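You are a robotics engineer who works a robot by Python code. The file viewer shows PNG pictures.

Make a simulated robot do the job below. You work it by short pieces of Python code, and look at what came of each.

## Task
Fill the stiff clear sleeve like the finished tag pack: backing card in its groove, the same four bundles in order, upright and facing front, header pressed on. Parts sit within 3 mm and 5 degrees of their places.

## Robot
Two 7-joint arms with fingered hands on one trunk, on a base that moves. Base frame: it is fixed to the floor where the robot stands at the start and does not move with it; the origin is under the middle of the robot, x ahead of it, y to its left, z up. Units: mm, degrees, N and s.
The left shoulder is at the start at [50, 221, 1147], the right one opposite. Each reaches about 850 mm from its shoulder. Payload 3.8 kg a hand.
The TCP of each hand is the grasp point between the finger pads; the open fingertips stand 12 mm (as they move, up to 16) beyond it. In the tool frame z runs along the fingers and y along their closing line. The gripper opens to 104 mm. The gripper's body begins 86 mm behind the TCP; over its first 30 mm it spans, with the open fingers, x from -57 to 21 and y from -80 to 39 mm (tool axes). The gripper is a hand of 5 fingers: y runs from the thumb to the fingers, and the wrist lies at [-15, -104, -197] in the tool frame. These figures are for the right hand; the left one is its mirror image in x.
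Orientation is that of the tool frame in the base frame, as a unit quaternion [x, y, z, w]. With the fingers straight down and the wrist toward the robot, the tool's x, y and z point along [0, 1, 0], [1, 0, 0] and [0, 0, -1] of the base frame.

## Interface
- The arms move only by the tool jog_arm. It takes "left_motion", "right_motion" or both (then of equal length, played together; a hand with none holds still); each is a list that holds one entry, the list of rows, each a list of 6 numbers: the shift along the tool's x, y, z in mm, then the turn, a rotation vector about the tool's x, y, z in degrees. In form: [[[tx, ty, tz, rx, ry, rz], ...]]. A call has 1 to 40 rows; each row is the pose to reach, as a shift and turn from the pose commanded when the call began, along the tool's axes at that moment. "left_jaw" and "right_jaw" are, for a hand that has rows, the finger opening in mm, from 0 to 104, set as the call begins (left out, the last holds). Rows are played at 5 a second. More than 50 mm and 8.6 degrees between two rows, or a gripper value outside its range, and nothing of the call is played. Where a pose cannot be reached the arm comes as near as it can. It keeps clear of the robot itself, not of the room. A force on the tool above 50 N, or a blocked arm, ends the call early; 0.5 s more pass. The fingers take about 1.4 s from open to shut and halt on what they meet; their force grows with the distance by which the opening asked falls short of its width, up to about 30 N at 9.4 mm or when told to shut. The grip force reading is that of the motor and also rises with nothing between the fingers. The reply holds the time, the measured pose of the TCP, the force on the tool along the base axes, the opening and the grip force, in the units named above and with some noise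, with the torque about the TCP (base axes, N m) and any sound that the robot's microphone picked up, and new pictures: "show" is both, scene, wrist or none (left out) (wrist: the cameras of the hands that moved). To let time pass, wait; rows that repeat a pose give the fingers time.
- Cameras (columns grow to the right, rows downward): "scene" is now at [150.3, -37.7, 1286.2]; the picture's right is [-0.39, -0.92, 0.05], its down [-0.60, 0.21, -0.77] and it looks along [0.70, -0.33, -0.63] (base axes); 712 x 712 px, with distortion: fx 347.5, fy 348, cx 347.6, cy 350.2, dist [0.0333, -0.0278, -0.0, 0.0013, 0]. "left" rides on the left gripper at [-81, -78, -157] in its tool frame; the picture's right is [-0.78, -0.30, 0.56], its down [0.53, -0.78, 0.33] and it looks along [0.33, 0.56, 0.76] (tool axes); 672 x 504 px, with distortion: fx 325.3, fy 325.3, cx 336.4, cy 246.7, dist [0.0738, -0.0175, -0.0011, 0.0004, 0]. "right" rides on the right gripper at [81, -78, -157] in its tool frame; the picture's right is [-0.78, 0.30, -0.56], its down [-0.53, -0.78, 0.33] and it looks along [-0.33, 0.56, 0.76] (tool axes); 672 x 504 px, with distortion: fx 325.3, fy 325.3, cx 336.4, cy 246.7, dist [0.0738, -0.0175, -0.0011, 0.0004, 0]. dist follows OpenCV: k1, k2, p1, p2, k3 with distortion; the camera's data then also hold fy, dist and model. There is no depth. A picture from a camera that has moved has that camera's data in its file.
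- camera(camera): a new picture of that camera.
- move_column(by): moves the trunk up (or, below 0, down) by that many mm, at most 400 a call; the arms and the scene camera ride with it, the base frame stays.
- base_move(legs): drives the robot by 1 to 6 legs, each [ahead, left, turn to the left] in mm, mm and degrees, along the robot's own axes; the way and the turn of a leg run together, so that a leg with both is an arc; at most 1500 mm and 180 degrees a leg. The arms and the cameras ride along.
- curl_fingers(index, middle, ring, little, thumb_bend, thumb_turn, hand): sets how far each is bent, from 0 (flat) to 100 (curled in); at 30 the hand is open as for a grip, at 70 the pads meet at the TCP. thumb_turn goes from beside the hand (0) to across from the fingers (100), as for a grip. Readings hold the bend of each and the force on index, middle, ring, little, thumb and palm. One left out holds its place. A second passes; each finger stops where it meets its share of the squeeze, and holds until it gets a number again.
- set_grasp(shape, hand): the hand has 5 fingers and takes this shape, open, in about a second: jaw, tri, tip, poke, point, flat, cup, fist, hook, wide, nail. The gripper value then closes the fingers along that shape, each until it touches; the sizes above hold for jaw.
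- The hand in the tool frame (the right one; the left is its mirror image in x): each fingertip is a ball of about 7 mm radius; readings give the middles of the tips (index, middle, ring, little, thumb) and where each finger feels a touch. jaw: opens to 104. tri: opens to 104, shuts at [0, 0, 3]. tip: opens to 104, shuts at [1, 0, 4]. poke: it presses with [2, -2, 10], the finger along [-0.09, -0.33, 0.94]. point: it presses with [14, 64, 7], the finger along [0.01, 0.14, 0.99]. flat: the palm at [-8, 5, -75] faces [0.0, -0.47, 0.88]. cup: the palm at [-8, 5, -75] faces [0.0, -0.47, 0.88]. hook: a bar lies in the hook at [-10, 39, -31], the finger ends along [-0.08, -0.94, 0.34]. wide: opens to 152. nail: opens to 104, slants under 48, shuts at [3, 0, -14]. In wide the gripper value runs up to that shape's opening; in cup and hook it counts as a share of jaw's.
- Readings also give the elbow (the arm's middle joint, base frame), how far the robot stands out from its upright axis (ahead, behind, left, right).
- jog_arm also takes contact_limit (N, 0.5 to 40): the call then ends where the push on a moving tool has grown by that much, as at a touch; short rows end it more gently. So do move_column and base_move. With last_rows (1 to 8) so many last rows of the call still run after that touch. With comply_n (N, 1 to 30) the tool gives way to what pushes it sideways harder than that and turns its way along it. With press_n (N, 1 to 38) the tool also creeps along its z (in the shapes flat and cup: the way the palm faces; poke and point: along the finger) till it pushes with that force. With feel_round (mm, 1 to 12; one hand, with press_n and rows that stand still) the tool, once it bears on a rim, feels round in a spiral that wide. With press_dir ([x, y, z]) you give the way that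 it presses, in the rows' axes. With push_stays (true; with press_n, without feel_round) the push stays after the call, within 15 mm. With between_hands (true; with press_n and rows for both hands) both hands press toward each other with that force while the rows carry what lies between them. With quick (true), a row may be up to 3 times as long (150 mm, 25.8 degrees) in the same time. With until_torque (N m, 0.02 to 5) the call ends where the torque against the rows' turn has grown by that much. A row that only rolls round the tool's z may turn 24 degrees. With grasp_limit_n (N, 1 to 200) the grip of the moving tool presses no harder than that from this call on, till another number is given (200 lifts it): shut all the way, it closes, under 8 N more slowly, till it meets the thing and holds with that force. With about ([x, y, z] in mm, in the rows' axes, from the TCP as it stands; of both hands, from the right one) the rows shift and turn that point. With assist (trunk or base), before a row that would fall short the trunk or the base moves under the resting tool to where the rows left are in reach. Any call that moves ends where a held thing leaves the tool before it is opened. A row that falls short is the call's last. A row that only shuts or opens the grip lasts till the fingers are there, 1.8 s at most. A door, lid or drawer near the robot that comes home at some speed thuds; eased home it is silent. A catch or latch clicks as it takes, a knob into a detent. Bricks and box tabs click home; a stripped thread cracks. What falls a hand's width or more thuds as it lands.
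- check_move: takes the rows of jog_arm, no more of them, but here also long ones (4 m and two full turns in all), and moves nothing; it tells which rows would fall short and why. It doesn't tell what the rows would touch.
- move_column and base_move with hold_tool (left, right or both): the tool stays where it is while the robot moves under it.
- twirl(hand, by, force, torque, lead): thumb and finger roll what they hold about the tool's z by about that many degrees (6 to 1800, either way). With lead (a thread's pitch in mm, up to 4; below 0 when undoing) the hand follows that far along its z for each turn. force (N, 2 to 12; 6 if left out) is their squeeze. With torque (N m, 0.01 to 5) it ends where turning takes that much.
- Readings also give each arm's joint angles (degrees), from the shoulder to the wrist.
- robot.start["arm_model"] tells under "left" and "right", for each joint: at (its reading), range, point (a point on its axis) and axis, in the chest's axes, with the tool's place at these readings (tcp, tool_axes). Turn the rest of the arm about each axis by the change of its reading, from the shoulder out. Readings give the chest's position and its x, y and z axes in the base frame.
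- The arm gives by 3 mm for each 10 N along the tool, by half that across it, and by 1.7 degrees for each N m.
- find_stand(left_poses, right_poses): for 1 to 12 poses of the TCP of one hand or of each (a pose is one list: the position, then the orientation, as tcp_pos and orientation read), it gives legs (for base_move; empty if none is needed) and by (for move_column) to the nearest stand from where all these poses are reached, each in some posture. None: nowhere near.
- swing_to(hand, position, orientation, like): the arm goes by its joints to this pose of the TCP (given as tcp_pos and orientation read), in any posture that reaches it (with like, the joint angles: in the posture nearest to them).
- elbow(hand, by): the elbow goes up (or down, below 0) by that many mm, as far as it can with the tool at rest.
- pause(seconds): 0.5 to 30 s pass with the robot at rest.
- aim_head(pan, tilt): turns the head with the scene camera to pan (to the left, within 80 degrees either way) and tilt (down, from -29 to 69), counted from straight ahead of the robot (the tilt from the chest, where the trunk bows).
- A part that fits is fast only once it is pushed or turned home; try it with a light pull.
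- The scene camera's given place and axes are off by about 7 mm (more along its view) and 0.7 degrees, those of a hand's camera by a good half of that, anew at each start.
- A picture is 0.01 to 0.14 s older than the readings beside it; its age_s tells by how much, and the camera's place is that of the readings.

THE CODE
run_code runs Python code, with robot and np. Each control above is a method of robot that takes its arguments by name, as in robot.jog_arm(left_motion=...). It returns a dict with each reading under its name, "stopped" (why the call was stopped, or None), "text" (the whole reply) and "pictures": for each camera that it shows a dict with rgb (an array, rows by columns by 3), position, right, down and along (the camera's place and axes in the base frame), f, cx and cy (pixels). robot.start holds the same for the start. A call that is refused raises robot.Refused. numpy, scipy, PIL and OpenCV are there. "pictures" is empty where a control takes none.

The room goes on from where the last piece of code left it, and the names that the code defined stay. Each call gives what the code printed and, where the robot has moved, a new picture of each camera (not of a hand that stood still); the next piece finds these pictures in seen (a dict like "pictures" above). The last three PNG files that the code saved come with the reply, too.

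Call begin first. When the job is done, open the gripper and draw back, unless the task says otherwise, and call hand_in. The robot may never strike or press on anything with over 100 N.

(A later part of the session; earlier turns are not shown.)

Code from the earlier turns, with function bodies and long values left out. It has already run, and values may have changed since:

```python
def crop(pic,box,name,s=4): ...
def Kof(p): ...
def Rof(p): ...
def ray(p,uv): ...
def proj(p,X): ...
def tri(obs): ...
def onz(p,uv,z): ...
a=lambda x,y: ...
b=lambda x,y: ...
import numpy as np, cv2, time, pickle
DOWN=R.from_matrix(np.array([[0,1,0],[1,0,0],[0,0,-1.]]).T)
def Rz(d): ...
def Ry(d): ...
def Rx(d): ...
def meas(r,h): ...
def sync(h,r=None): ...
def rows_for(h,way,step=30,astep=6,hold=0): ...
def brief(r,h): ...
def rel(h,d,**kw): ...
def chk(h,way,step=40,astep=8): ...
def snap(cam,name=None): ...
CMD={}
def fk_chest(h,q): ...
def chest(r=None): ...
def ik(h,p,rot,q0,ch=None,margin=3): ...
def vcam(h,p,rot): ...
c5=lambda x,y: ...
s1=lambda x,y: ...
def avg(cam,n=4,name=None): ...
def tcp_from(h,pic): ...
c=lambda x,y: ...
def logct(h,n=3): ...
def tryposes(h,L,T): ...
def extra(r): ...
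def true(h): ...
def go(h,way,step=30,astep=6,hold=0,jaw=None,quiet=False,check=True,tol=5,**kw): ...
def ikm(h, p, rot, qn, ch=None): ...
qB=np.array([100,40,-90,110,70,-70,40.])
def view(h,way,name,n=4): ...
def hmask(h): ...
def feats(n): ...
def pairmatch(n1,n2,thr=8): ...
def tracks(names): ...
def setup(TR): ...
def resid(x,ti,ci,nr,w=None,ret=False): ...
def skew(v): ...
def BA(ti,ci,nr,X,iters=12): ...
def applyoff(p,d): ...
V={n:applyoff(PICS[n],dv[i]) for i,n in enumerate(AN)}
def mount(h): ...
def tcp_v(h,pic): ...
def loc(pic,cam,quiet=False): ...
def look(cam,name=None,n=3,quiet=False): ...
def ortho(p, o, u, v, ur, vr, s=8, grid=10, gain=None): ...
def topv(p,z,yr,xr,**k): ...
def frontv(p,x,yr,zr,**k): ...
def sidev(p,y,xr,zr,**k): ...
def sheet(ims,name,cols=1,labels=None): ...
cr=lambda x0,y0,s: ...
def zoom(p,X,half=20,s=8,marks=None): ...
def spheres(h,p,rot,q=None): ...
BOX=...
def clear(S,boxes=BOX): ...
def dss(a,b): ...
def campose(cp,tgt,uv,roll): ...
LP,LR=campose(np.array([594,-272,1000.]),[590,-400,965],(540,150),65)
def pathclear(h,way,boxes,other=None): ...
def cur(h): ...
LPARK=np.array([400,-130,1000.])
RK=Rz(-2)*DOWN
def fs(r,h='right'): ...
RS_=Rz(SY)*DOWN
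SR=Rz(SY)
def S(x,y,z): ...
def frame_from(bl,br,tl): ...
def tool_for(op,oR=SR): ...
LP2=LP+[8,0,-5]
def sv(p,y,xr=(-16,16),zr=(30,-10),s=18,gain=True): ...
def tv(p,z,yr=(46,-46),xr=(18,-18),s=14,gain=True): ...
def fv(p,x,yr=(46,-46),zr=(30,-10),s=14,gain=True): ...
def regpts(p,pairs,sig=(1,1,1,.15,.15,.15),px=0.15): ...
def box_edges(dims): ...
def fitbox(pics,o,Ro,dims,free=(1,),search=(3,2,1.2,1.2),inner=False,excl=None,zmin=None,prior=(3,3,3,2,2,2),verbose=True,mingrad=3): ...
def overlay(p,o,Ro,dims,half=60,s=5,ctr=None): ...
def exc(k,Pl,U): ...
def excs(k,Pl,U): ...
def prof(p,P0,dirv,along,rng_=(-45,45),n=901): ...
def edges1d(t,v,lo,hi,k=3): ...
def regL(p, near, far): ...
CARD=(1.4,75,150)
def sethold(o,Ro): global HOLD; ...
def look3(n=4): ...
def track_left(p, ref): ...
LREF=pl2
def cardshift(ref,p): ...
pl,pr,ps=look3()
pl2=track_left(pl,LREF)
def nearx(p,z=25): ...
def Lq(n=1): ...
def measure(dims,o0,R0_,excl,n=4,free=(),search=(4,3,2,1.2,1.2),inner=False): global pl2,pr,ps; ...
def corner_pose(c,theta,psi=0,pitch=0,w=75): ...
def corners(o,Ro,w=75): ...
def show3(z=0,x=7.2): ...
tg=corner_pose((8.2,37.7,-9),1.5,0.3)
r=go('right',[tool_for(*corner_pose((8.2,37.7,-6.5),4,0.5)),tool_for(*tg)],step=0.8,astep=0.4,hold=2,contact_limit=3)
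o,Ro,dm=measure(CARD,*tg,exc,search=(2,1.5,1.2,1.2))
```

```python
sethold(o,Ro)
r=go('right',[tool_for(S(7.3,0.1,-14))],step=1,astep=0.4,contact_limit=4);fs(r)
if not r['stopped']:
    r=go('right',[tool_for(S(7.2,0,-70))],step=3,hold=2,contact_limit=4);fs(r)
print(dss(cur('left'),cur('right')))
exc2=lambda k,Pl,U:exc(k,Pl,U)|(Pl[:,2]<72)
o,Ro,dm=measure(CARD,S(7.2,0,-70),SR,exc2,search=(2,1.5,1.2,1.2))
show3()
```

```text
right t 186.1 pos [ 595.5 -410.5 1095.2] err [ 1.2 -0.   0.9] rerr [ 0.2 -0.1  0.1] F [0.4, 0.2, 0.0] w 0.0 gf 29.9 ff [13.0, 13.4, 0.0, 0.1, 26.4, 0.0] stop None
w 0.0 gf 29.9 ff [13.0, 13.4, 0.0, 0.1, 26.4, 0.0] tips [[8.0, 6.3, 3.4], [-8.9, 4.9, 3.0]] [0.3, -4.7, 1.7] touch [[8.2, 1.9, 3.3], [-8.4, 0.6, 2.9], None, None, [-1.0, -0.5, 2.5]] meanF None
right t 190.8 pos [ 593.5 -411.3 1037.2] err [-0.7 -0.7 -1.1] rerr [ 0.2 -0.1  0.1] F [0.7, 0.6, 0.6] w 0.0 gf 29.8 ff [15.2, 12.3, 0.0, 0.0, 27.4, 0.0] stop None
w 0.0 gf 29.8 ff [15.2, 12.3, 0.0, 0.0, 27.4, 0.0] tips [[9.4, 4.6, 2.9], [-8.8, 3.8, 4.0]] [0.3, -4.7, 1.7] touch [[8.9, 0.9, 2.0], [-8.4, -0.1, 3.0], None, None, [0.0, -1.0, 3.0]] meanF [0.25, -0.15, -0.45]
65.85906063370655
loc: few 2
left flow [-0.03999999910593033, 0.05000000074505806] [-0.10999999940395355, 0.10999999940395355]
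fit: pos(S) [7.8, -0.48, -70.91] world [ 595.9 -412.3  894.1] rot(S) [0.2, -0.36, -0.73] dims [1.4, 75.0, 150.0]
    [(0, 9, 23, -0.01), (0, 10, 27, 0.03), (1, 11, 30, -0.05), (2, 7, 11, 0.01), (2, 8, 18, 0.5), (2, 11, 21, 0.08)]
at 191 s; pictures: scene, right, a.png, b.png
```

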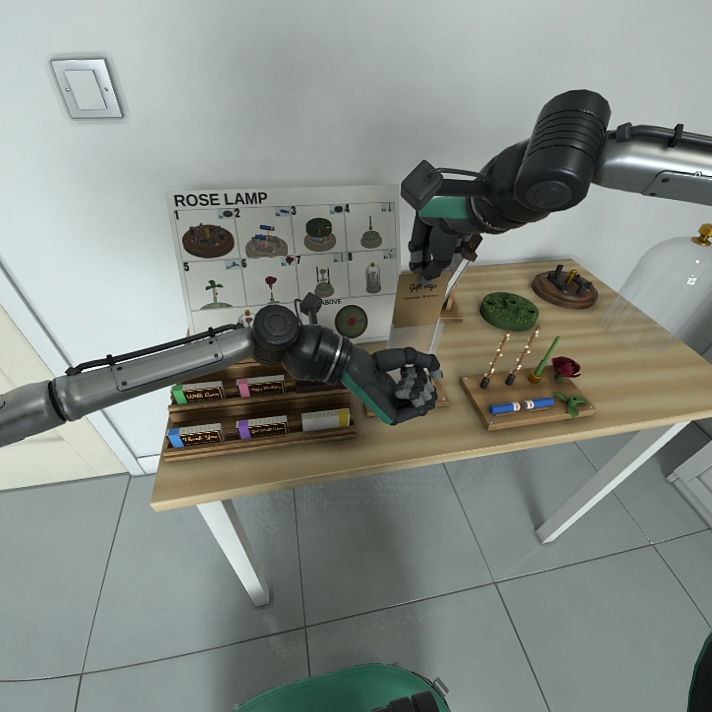

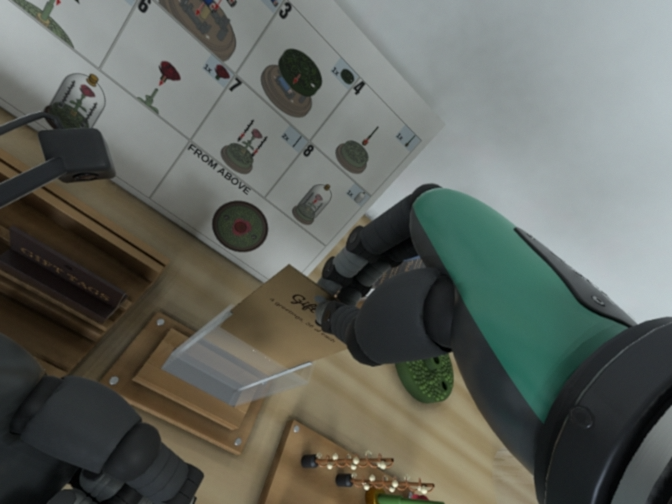

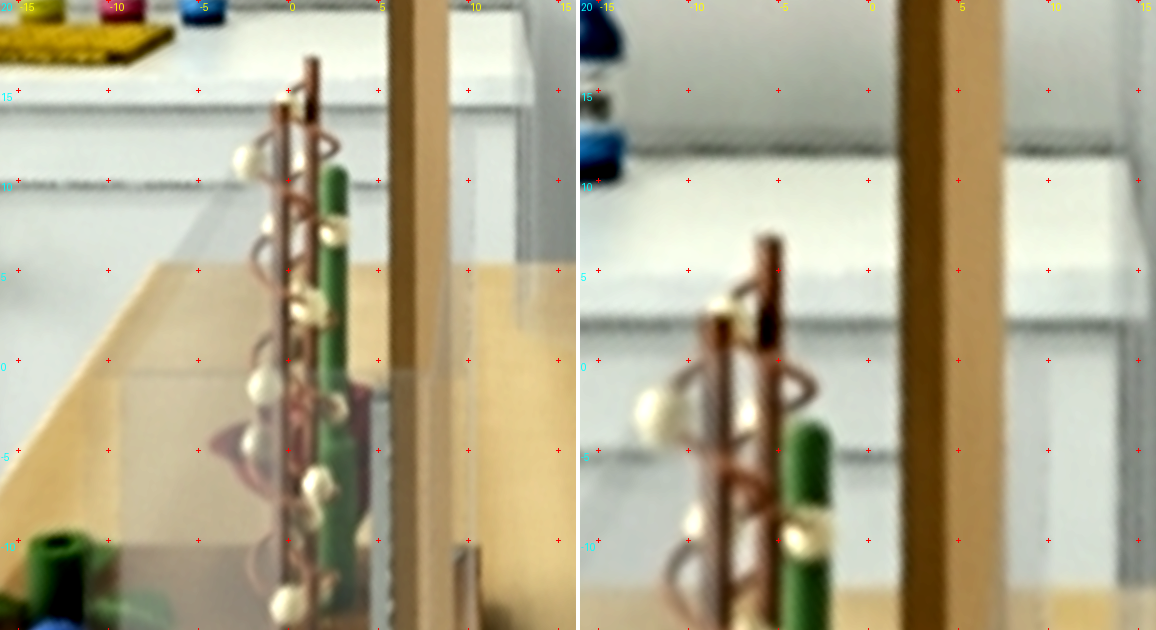

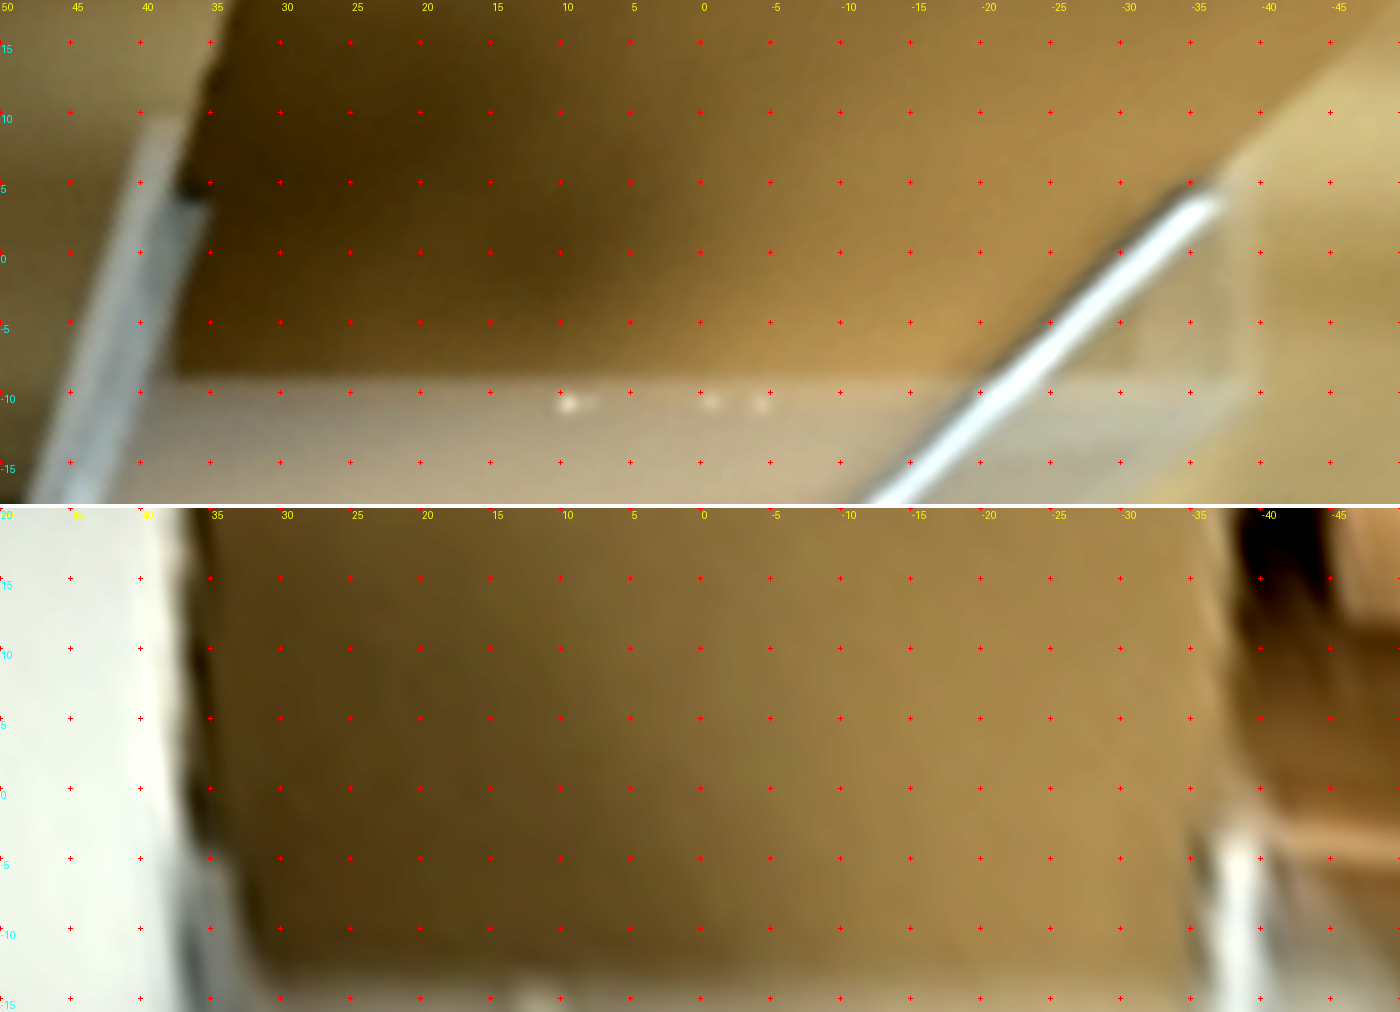

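```python
r=go('left',[(LP+[-60,0,0],LR),(LPARK,LR)],step=25)
r=rel('right',[0.4,0.2,-59],step=3,hold=2,contact_limit=4);fs(r)
if not r['stopped']:
    p=look('right','Rc1');print(tcp_v('right',p)[0])
    r=go('right',(CMD['right'][0],None),hold=7,jaw=22,check=False);fs(r);print(extra(r))
    r=rel('right',[0,0,35],step=8,hold=1)
    p=look('right','Rc2');ps=look('scene','Sc2')
    crop(p,(130,230,360,440),'a.png',5);crop(ps,(350,280,480,430),'b.png',6)
```

```text
left t 194.3 pos [ 400.  -128.3 1003.3] err [0.  1.7 3.3] rerr [ 0.3 -0.   0.1] F [-0.3, 0.2, -0.3] w 0.2 gf 0.1 ff [0.0, 0.0, 0.0, 0.0, 0.1, 0.0] stop None
right t 198.9 pos [ 594.6 -410.7  979.1] err [ 0.  -0.3 -0.2] rerr [ 0.1 -0.   0.1] F [-0.4, 0.4, -0.6] w 0.0 gf 29.9 ff [13.6, 12.6, 0.0, 0.1, 26.1, 0.1] stop None
w 0.0 gf 29.9 ff [13.6, 12.6, 0.0, 0.1, 26.1, 0.1] tips [[7.5, 5.1, 3.2], [-8.8, 3.8, 4.0]] [0.3, -4.7, 1.7] touch [[8.2, 0.5, 1.7], [-8.6, 0.3, 2.6], None, None, [0.3, -1.1, 3.1]] meanF [0.31, 0.65, 0.38]
loc right 201 161 0.31 [ 0.98  0.31  0.76  0.02  0.   -0.04]
[ 595.  -411.   978.5]
right t 201.7 pos [ 594.6 -410.8  979.5] err [ 0.  -0.4  0.2] rerr [ 0.1 -0.   0.1] F [-0.8, 0.4, 1.2] w 21.2 gf 0.1 ff [0.0, 0.1, 0.0, 0.0, 0.1, 0.0] stop None
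w 21.2 gf 0.1 ff [0.0, 0.1, 0.0, 0.0, 0.1, 0.0] tips [[8.8, 17.3, 4.3], [-8.9, 17.4, 3.2]] [0.5, -17.9, 2.5] touch None meanF [-0.01, 0.04, 0.11]
[]
right t 203.1 pos [ 594.6 -411.3 1014.1] err [ 0.  -0.9 -0.2] rerr [ 0.1 -0.   0.1] F [0.4, 0.9, 0.1] w 21.2 gf 0.0 ff [0.1, 0.0, 0.0, 0.0, 0.0, 0.0] stop None
loc right 202 162 0.27 [-0.49  0.61  0.29 -0.05 -0.02 -0.07]
loc scene 123 105 0.23 [-0.08 -0.18  0.03 -0.02 -0.02 -0.01]
at 203 s; pictures: scene, right, left, a.png, b.png
```

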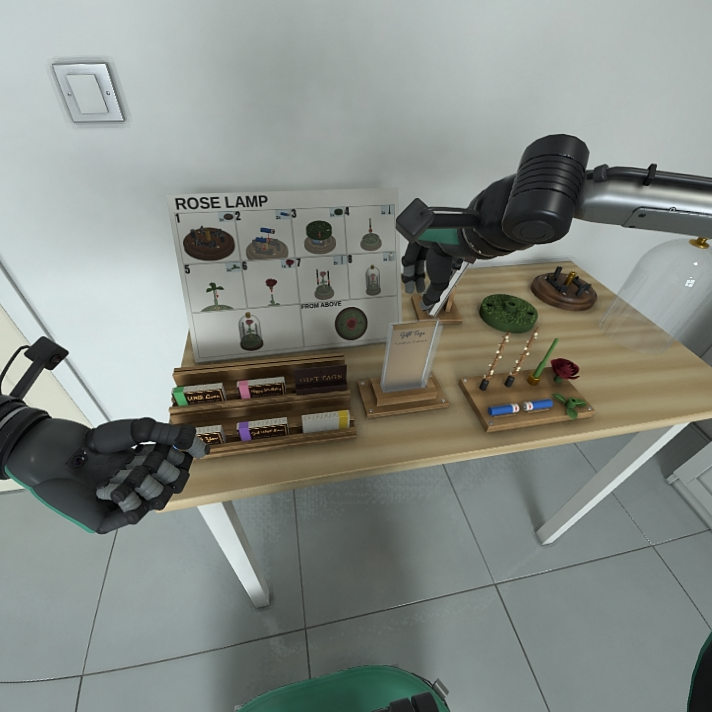

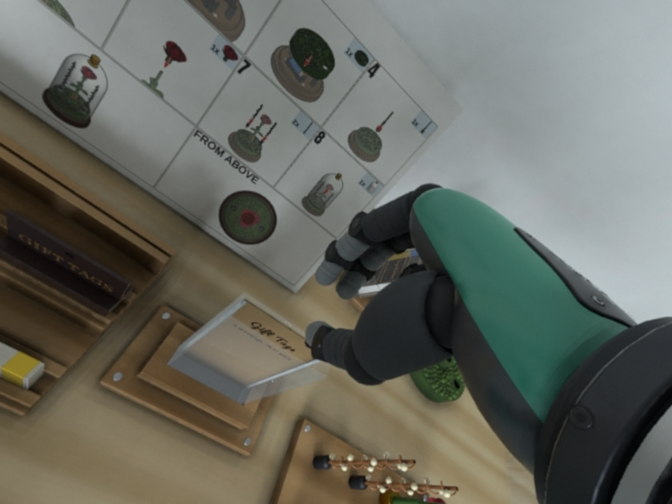

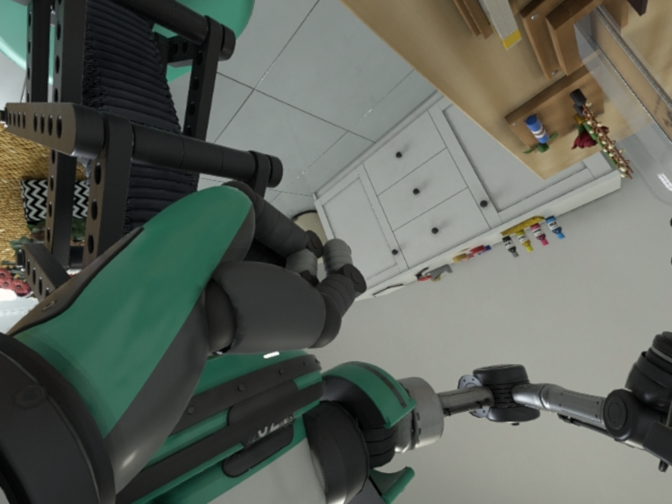

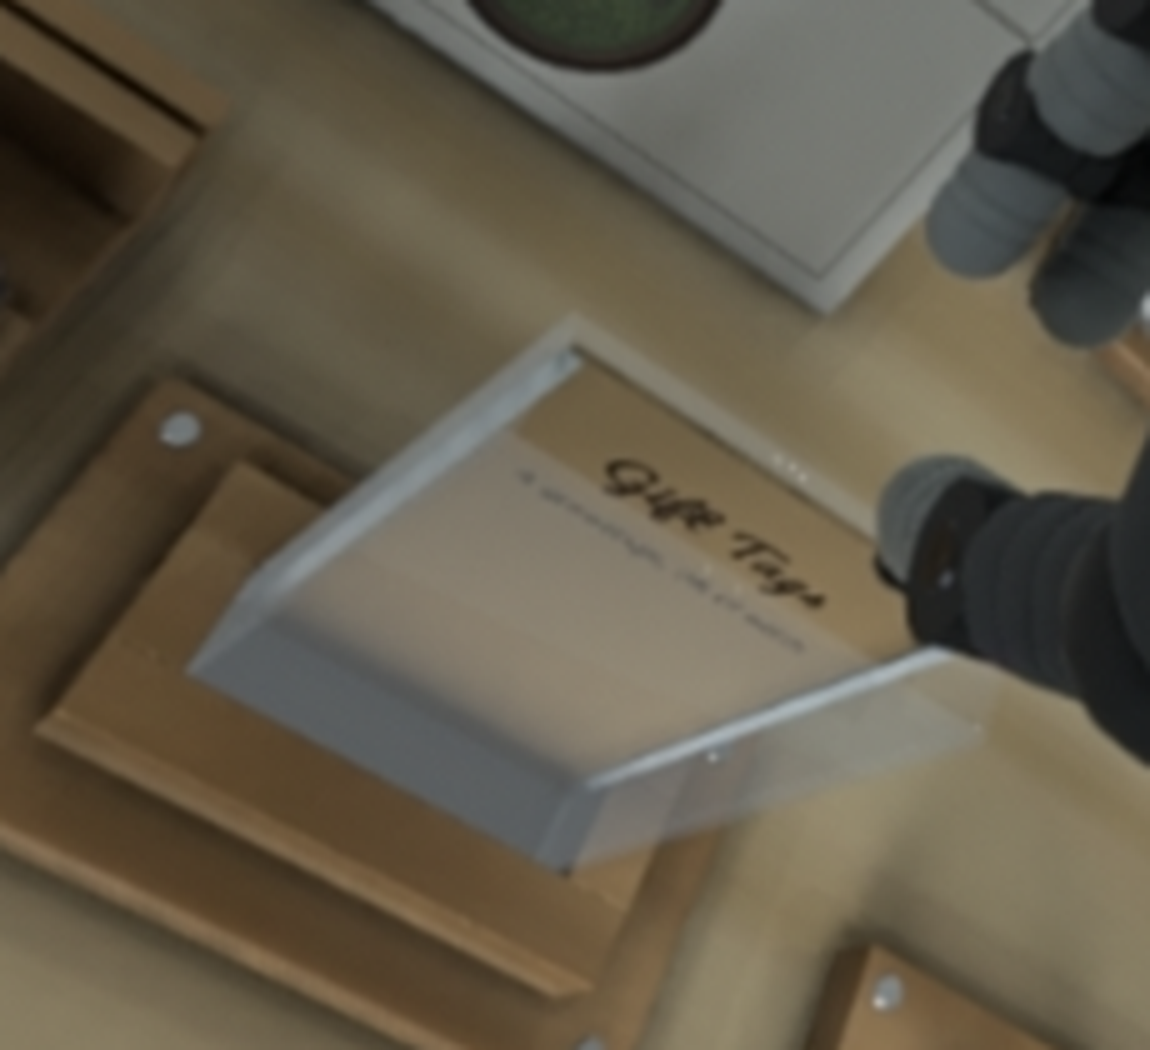

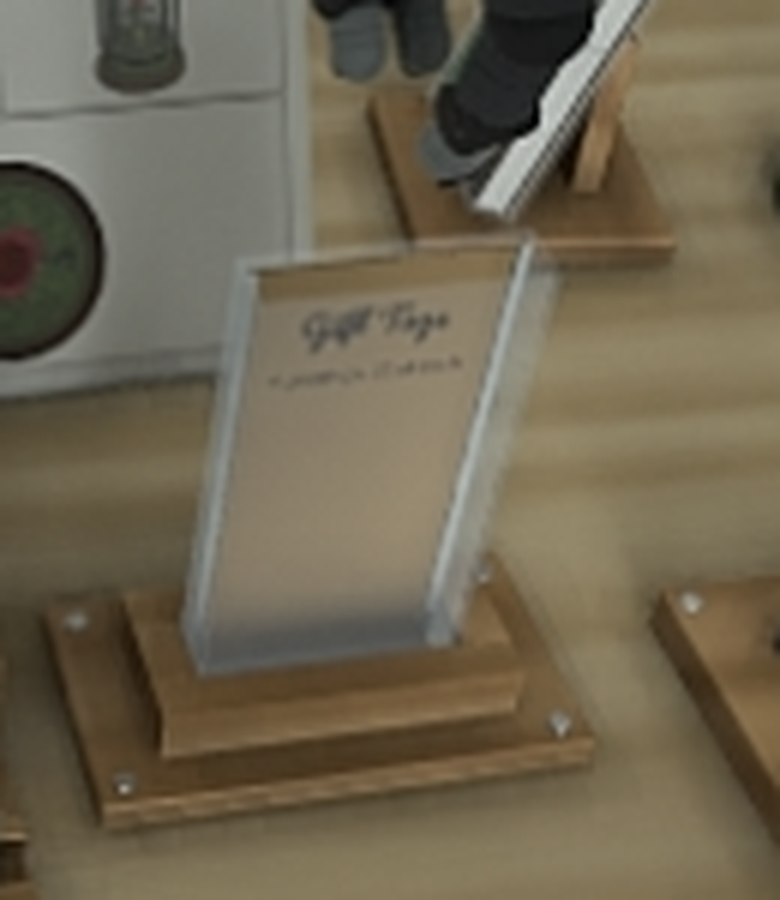

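```python
BH=37.
B0={'green':(608.2,-72.2,867.5),'pink':(604.5,-168.8,867.5),'blue':(543.6,-69.8,844),'yellow':(535.7,-262.4,844)}
VN={'green':['R14','R15','R11','R10','L1','L2','L3','L6'],'pink':['R14','R15','R9','R10','L1','L2','L3','L4','L6'],'blue':['R14','R15','R11','R10','L1','L2','L3','L6'],'yellow':['R9','R8','R13','R18','R19','L2','L3','L4','L6']}
BP={}
for k,c_ in B0.items():
    o,Ro,dm=fitbox([V[n] for n in VN[k]],np.array(c_)-[0,0,BH],Rz(-2),(12.5,74,BH),free=(0,1),search=(2.5,1.5,1.2),inner=True,excl=lambda k,Pl,U:Pl[:,2]<16,verbose=False)
    BP[k]=(o+Ro.apply([0,0,BH]),Ro);print(k,BP[k][0],Ro.as_rotvec(degrees=True),np.round(dm,2).tolist())
LP3=np.array([360,110,1010.])
q,e=ikm('right',[608,-72,862],RK,qB);RG=spheres('right',[608,-72,862],RK,q);q,e=ikm('right',[543,-70,1010],RK,qB);RG=np.r_[RG,spheres('right',[543,-70,1010],RK,q)]
print(pathclear('left',[(LP3,LR)],BOX));print(chk('left',(LP3,LR))['text'])
r=go('left',(LP3,LR));print(r['left_joint angles'],r['left_elbow'],dss(cur('left'),RG))
```

```text
green [608.4 -72.3 867.4] [ 0.4  2.5 -2.3] [12.45, 73.91, 37.0]
pink [ 604.5 -169.2  867.1] [ 0.4  2.5 -2.4] [12.62, 74.17, 37.0]
blue [543.6 -69.6 844.3] [ 0.5  1.7 -2.3] [12.61, 74.08, 37.0]
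yellow [ 535.6 -263.3  844.4] [-0.2 -1.4 -2.3] [12.46, 74.12, 37.0]
(111, 1000000000, np.float64(0.0), 9)
every row is in reach
left fingertips at the last pose, as now bent (base frame): [[378.0, 166.0, 1001.0], [364.0, 170.0, 1005.0], [351.0, 178.0, 1007.0], [341.0, 186.0, 1008.0], [380.0, 120.0, 988.0]]
left t 205.4 pos [ 359.7  113.3 1011.2] err [-0.3  3.3  1.2] rerr [ 0.3 -0.   0.1] F [-0.7, -0.4, -1.0] w 0.2 gf 0.0 ff [0.0, 0.2, 0.1, 0.0, 0.0, 0.1] stop None
[68.2, 101.3, -78.7, 103.7, 156.8, -96.1, 74.5] [91.3, 312.6, 1166.6] 140.93204946249165
at 205 s; pictures: scene, left
```

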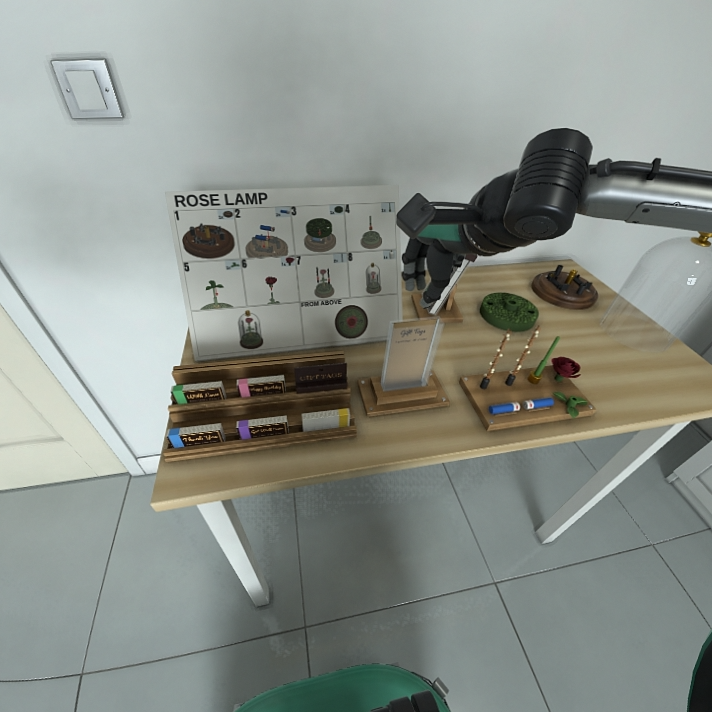

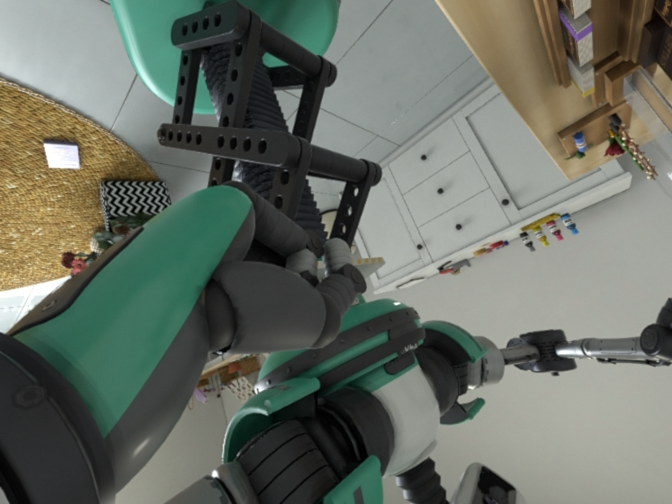

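```python
RK=Rz(-2.3)*DOWN
def hover(k,rot,h=28):
    c_=BP[k][0];p=look('right','Rh_'+k);pv,qv=tcp_v('right',p);print('vis-cmd',pv-CMD['right'][0],(qv*CMD['right'][1].inv()).as_rotvec(degrees=True))
    return pv-CMD['right'][0]
g=BP['green'][0]
r=go('right',[([600,-300,1020],RK),([g[0],g[1],1000],RK),(g+[0,0,28],RK)],hold=2,jaw=32)
err=hover('green',RK)
o,Ro,dm=fitbox([V['Rh_green'],V['R15'],V['L6']],g-[0,0,BH],Rz(-2.3),(12.5,74,BH),free=(),search=(2,1.5,1.2),inner=True,excl=lambda k,Pl,U:Pl[:,2]<16,verbose=False);print(o+Ro.apply([0,0,BH]))
r=go('right',(g+[0.4,0,-6]-err,RK),step=6,hold=2,contact_limit=4);fs(r)
p=look('right','Rg1');print(tcp_v('right',p)[0]);crop(p,(220,220,420,400),'a.png',5)
```

```text
right t 209.4 pos [608.6 -72.5 894.8] err [ 0.2 -0.2 -0.6] rerr [-0.1 -0.1  0. ] F [-0.7, -0.3, 0.2] w 31.7 gf 0.0 ff [0.0, 0.0, 0.2, 0.1, 0.0, 0.0] stop None
loc right 129 61 0.66 [-0.62  0.4  -2.07  0.1  -0.12  0.02]
vis-cmd [-0.7  0.5 -0.4] [ 0.  -0.   0.1]
[608.5 -72.2 867.4]
right t 211.2 pos [611.4 -72.8 862.1] err [1.9 0.  0.4] rerr [-0.1 -0.1  0. ] F [0.0, 0.4, 0.7] w 31.7 gf 0.0 ff [0.0, 0.0, 0.1, 0.1, 0.0, 0.0] stop None
w 31.7 gf 0.0 ff [0.0, 0.0, 0.1, 0.1, 0.0, 0.0] tips [[8.7, 23.1, 3.6], [-9.3, 23.9, 3.9]] [-0.4, -23.8, 3.1] touch None meanF [-0.04, 0.05, -0.41]
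loc right 106 40 0.79 [-0.59  0.3  -0.38 -0.   -0.13 -0.02]
[609.8 -72.2 862. ]
at 211 s; pictures: scene, right, a.png
```

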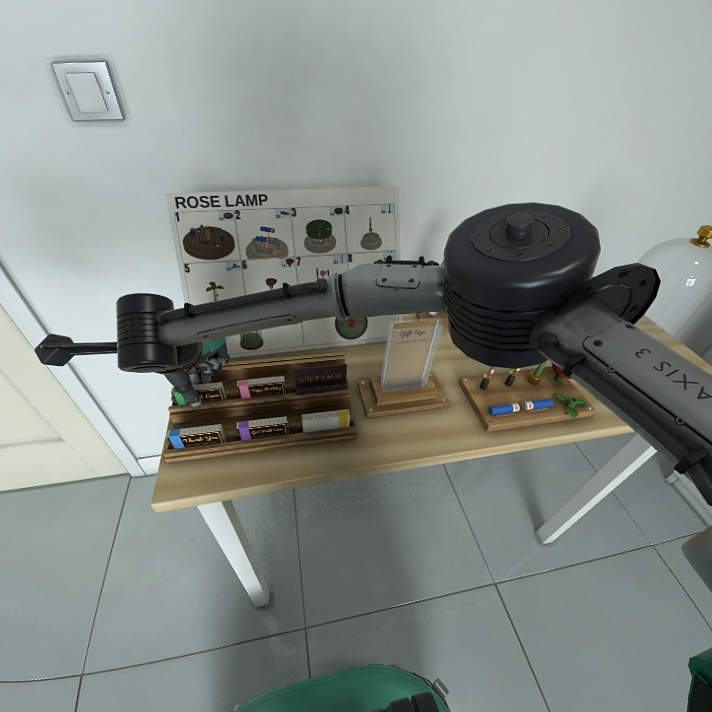

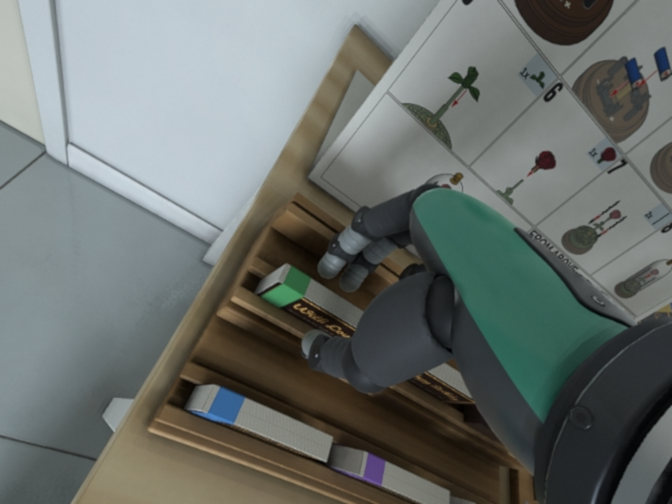

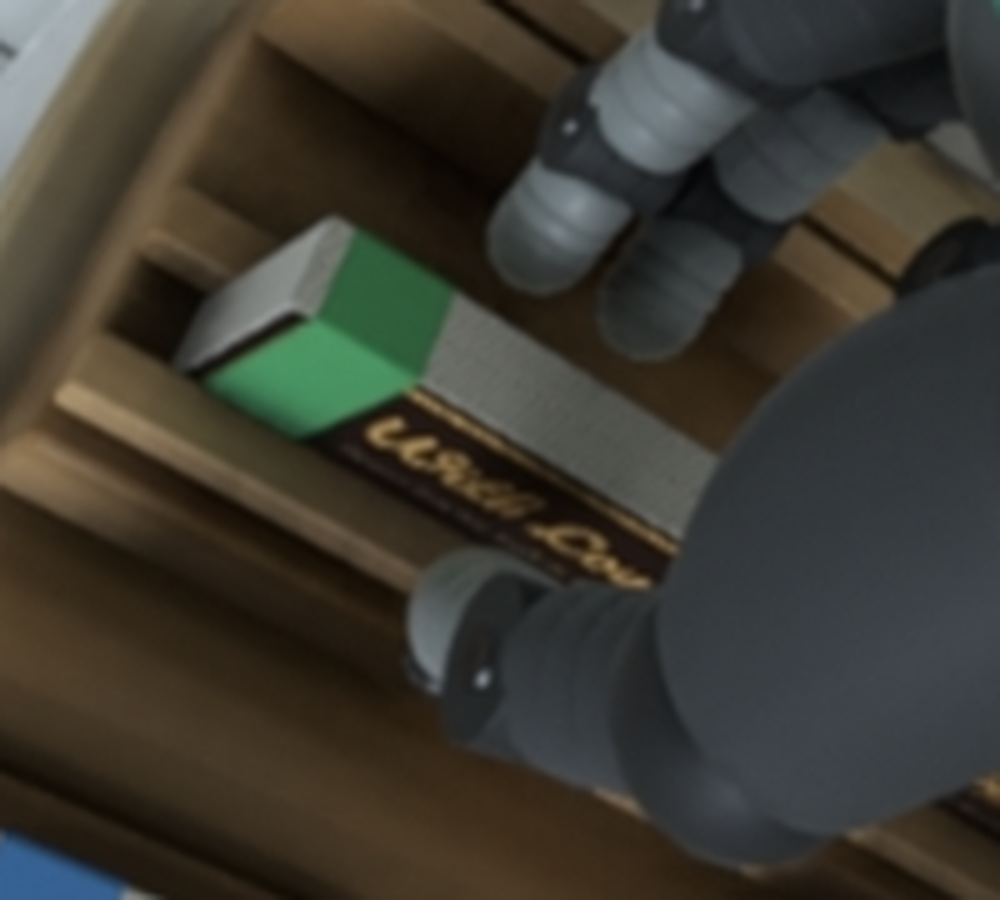

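```python
r=rel('right',[-1.4,0,-0.5],hold=3,jaw=19,check=False);fs(r)
r=go('right',(CMD['right'][0],None),hold=8,jaw=9,check=False);fs(r)
r=robot.pause(seconds=1.5);fs(r)
p=look('right','Rg2');crop(p,(220,220,420,400),'a.png',5)
```

```text
right t 212.5 pos [608.1 -74.1 860.7] err [-0.  -1.3 -0.5] rerr [-0.1 -0.1  0. ] F [0.4, 0.0, 0.6] w 17.5 gf 0.0 ff [0.0, 0.1, 0.1, 0.1, 0.1, 0.0] stop None
w 17.5 gf 0.0 ff [0.0, 0.1, 0.1, 0.1, 0.1, 0.0] tips [[8.0, 17.3, 3.6], [-9.1, 15.2, 4.3]] [0.1, -14.4, 1.6] touch None meanF [-0.03, -0.36, -0.49]
right t 214.8 pos [608.1 -74.  860.6] err [-0.  -1.2 -0.6] rerr [-0.1 -0.1  0. ] F [-0.3, -0.1, 0.2] w 12.4 gf 9.6 ff [3.6, 3.5, 0.0, 0.0, 7.0, 0.1] stop None
w 12.4 gf 9.6 ff [3.6, 3.5, 0.0, 0.0, 7.0, 0.1] tips [[7.3, 11.9, 2.7], [-9.3, 11.4, 3.1]] [0.5, -11.5, 2.4] touch [[8.1, 6.7, 2.8], [-9.5, 7.3, 2.7], None, None, [0.1, -4.8, 2.8]] meanF [0.2, -0.06, -0.11]
w 12.4 gf 10.0 ff [3.5, 3.5, 0.0, 0.0, 7.1, 0.1] tips [[7.3, 11.9, 2.7], [-9.3, 11.4, 3.1]] [0.5, -11.5, 2.4] touch [[7.7, 6.7, 3.0], [-9.3, 6.7, 2.7], None, None, [-0.2, -5.4, 2.0]] meanF [-0.12, 0.22, -0.17]
loc right 107 40 0.77 [-0.62  0.04 -0.47  0.02 -0.04 -0.01]
at 216 s; pictures: scene, right, a.png
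```

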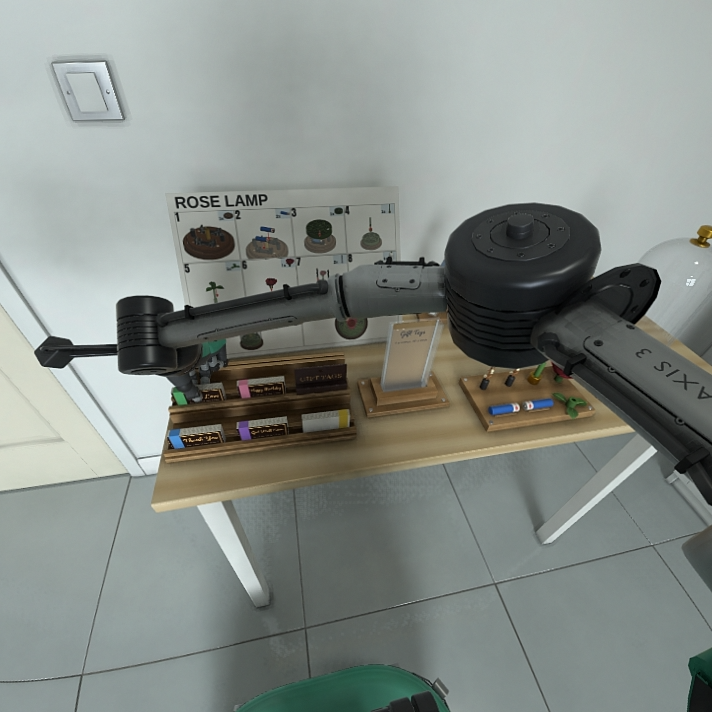

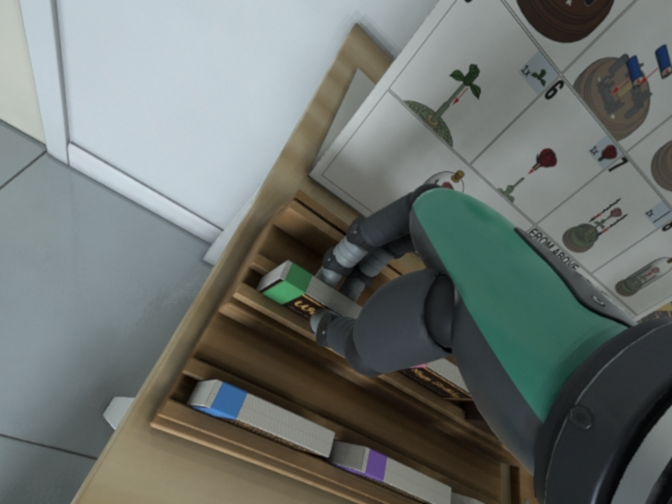

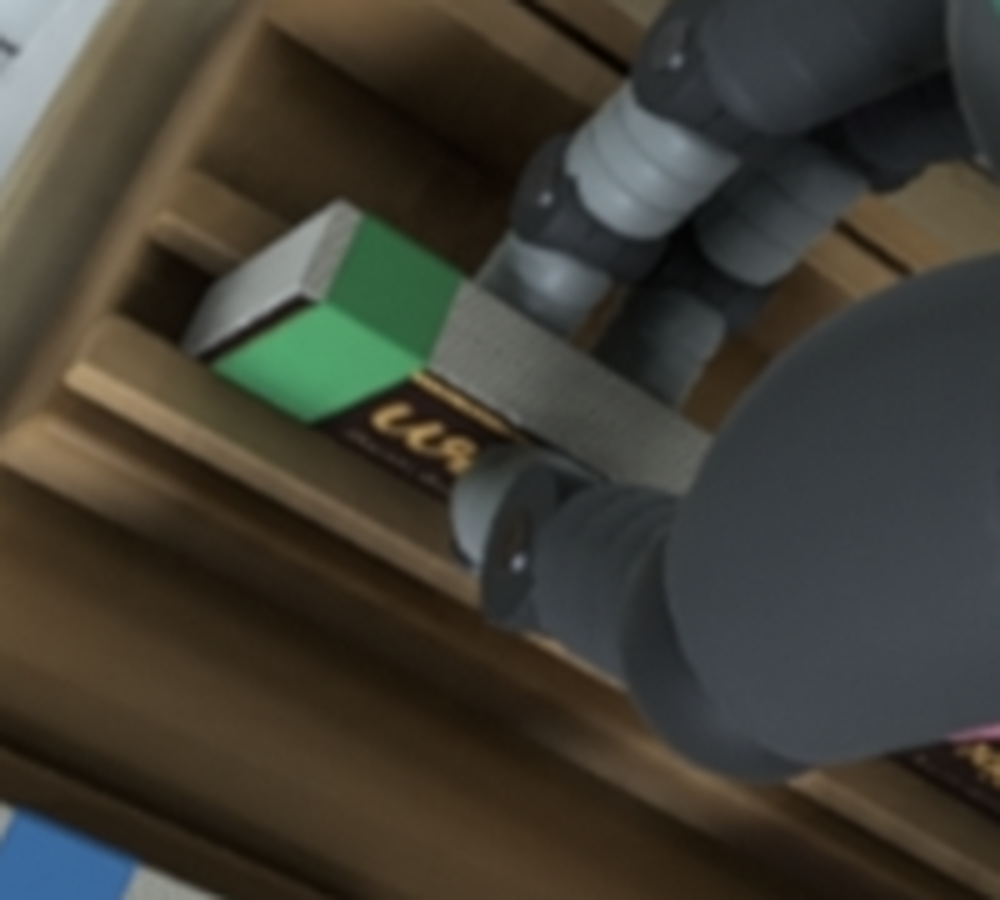

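```python
r=rel('right',[0,0,24],step=4,hold=1);fs(r)
assert not r['stopped']
p0=CMD['right'][0]
r=go('right',[([p0[0],p0[1],1025],RK),([587,-411.5,1025],RS_),([586.5,-411.5,1010],RS_)],step=20,hold=1);fs(r)
way=[(LPARK,LR),(LP+[-60,0,0],LR),(LP2,LR)];print(pathclear('left',way,BOX,cur('right')))
r=go('left',way,hold=2,step=25)
pl,pr,ps=look3();pl2=track_left(pl,LREF)
sheet([sv(pl2,37,zr=(25,-15)),sv(pl2,-37,zr=(25,-15))],'a.png',2)
```

```text
right t 217.8 pos [606.9 -75.  885.5] err [-1.2 -2.2  0.3] rerr [0. 0. 0.] F [0.5, -0.1, -0.9] w 12.4 gf 9.6 ff [3.5, 3.4, 0.1, 0.1, 7.1, 0.0] stop None
w 12.4 gf 9.6 ff [3.5, 3.4, 0.1, 0.1, 7.1, 0.0] tips [[7.3, 11.9, 2.7], [-9.3, 11.4, 3.1]] [0.5, -11.5, 2.4] touch [[8.3, 8.1, 3.1], [-8.2, 6.6, 2.8], None, None, [-0.2, -4.6, 2.3]] meanF None
right t 223.3 pos [ 588.4 -412.7 1009.5] err [ 1.9 -1.2 -0.5] rerr [-0.  -0.2 -0.2] F [-0.5, -0.8, 0.5] w 12.3 gf 9.9 ff [3.5, 3.2, 0.0, 0.0, 6.8, 0.1] stop None
w 12.3 gf 9.9 ff [3.5, 3.2, 0.0, 0.0, 6.8, 0.1] tips [[7.3, 11.9, 2.7], [-9.3, 11.4, 3.1]] [0.5, -11.5, 2.4] touch [[8.2, 6.9, 2.6], [-8.7, 7.6, 2.8], None, None, [-0.3, -4.8, 1.3]] meanF None
(48, 48, np.float64(0.0), 22)
left t 228.9 pos [ 476.1 -414.3  974.2] err [0.6 1.8 0.1] rerr [ 0.2  0.  -0. ] F [0.8, -0.5, 0.1] w 0.2 gf 0.1 ff [0.0, 0.1, 0.0, 0.0, 0.0, 0.0] stop None
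loc: few 3
left flow [0.9599999785423279, -0.2199999988079071] [0.9900000095367432, -0.25999999046325684]
at 229 s; pictures: scene, right, left, a.png
```

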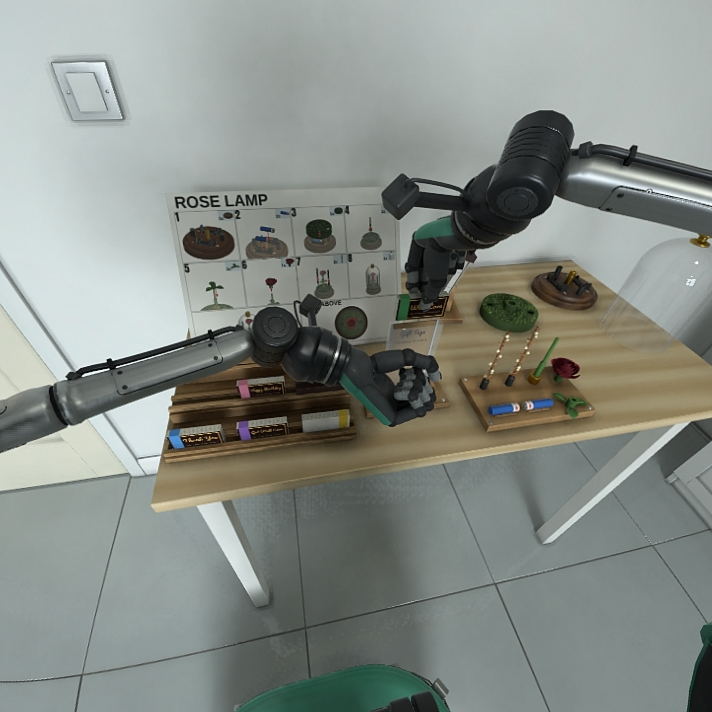

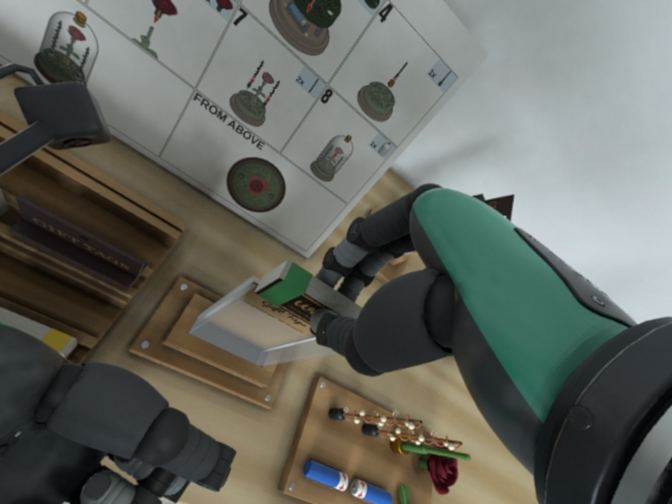

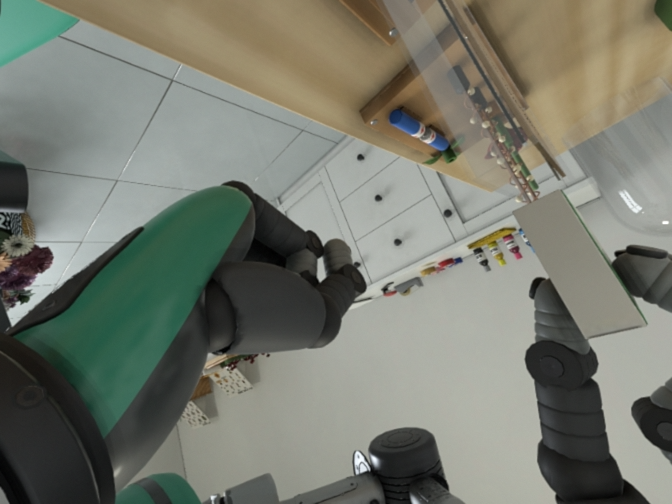

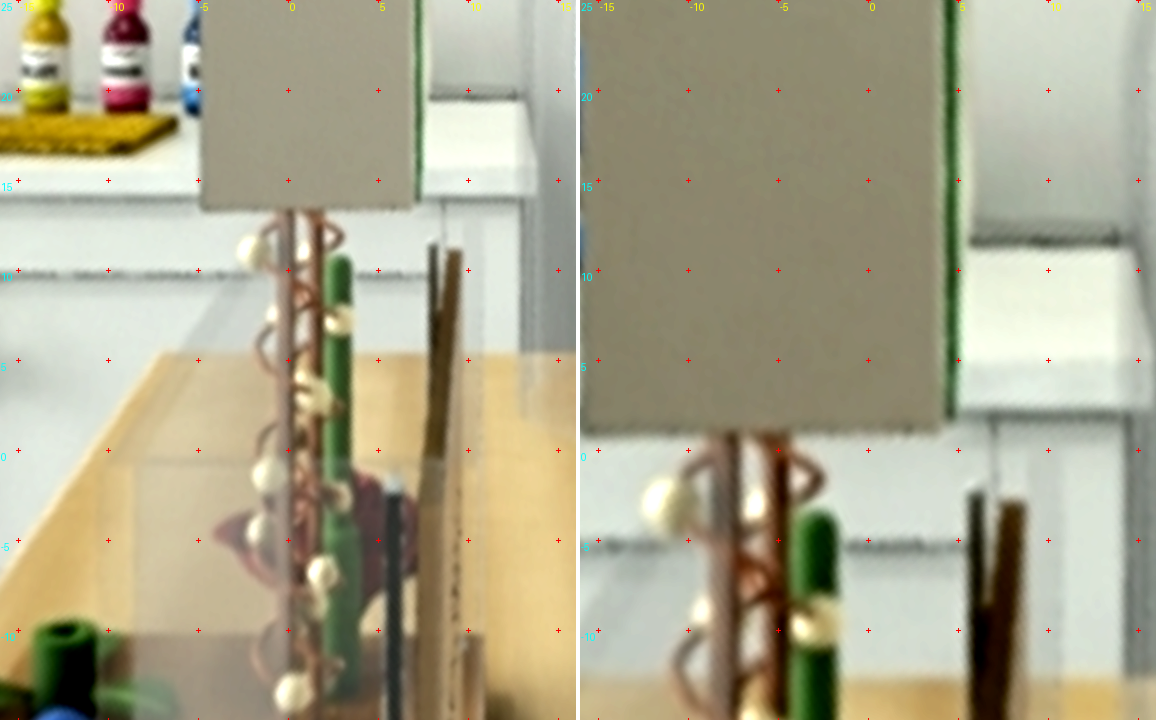

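```python
LREF=regL(pl2,(5.85,-0.6),(5.95,-1.95));pl2=LREF
def excb(k,Pl,U):
    if k==1: return (Pl[:,1]<12)
    if k==2: return (np.abs(Pl[:,1])<20)&(Pl[:,2]>15)
    return np.zeros(len(Pl),bool)
o,Ro,dm=fitbox([pl2,pr,ps],S(0.7,0,13.8),SR,(12,74,37),free=(0,1,2),excl=excb,search=(4,3,2,1.2,1.2))
sheet([overlay(p,o,Ro,dm,hf,s_) for p,hf,s_ in((pl2,100,3),(pr,60,5),(ps,37,8))],'a.png',3)
```

```text
reg [-0.56, -0.29, -0.05, -0.12, -0.01, 0.1]
fit: pos(S) [-0.39, 0.27, 13.41] world [ 587.8 -411.4  978.4] rot(S) [-0.73, -0.34, -1.94] dims [12.38, 73.14, 37.02]
    [(0, 2, 26, 0.03), (0, 3, 32, 0.0), (0, 6, 15, -0.13), (0, 7, 16, 0.25), (0, 9, 57, 0.0), (0, 10, 36, -0.05), (1, 2, 8, 0.4), (1, 4, 13, 0.07), (1, 7, 17, 0.69), (1, 11, 15, -0.22), (2, 1, 1, -0.09), (2, 4, 23, -0.14), (2, 7, 8, -0.33), (2, 8, 10, 0.02), (2, 11, 9, -0.03)]
at 229 s; pictures: a.png
```

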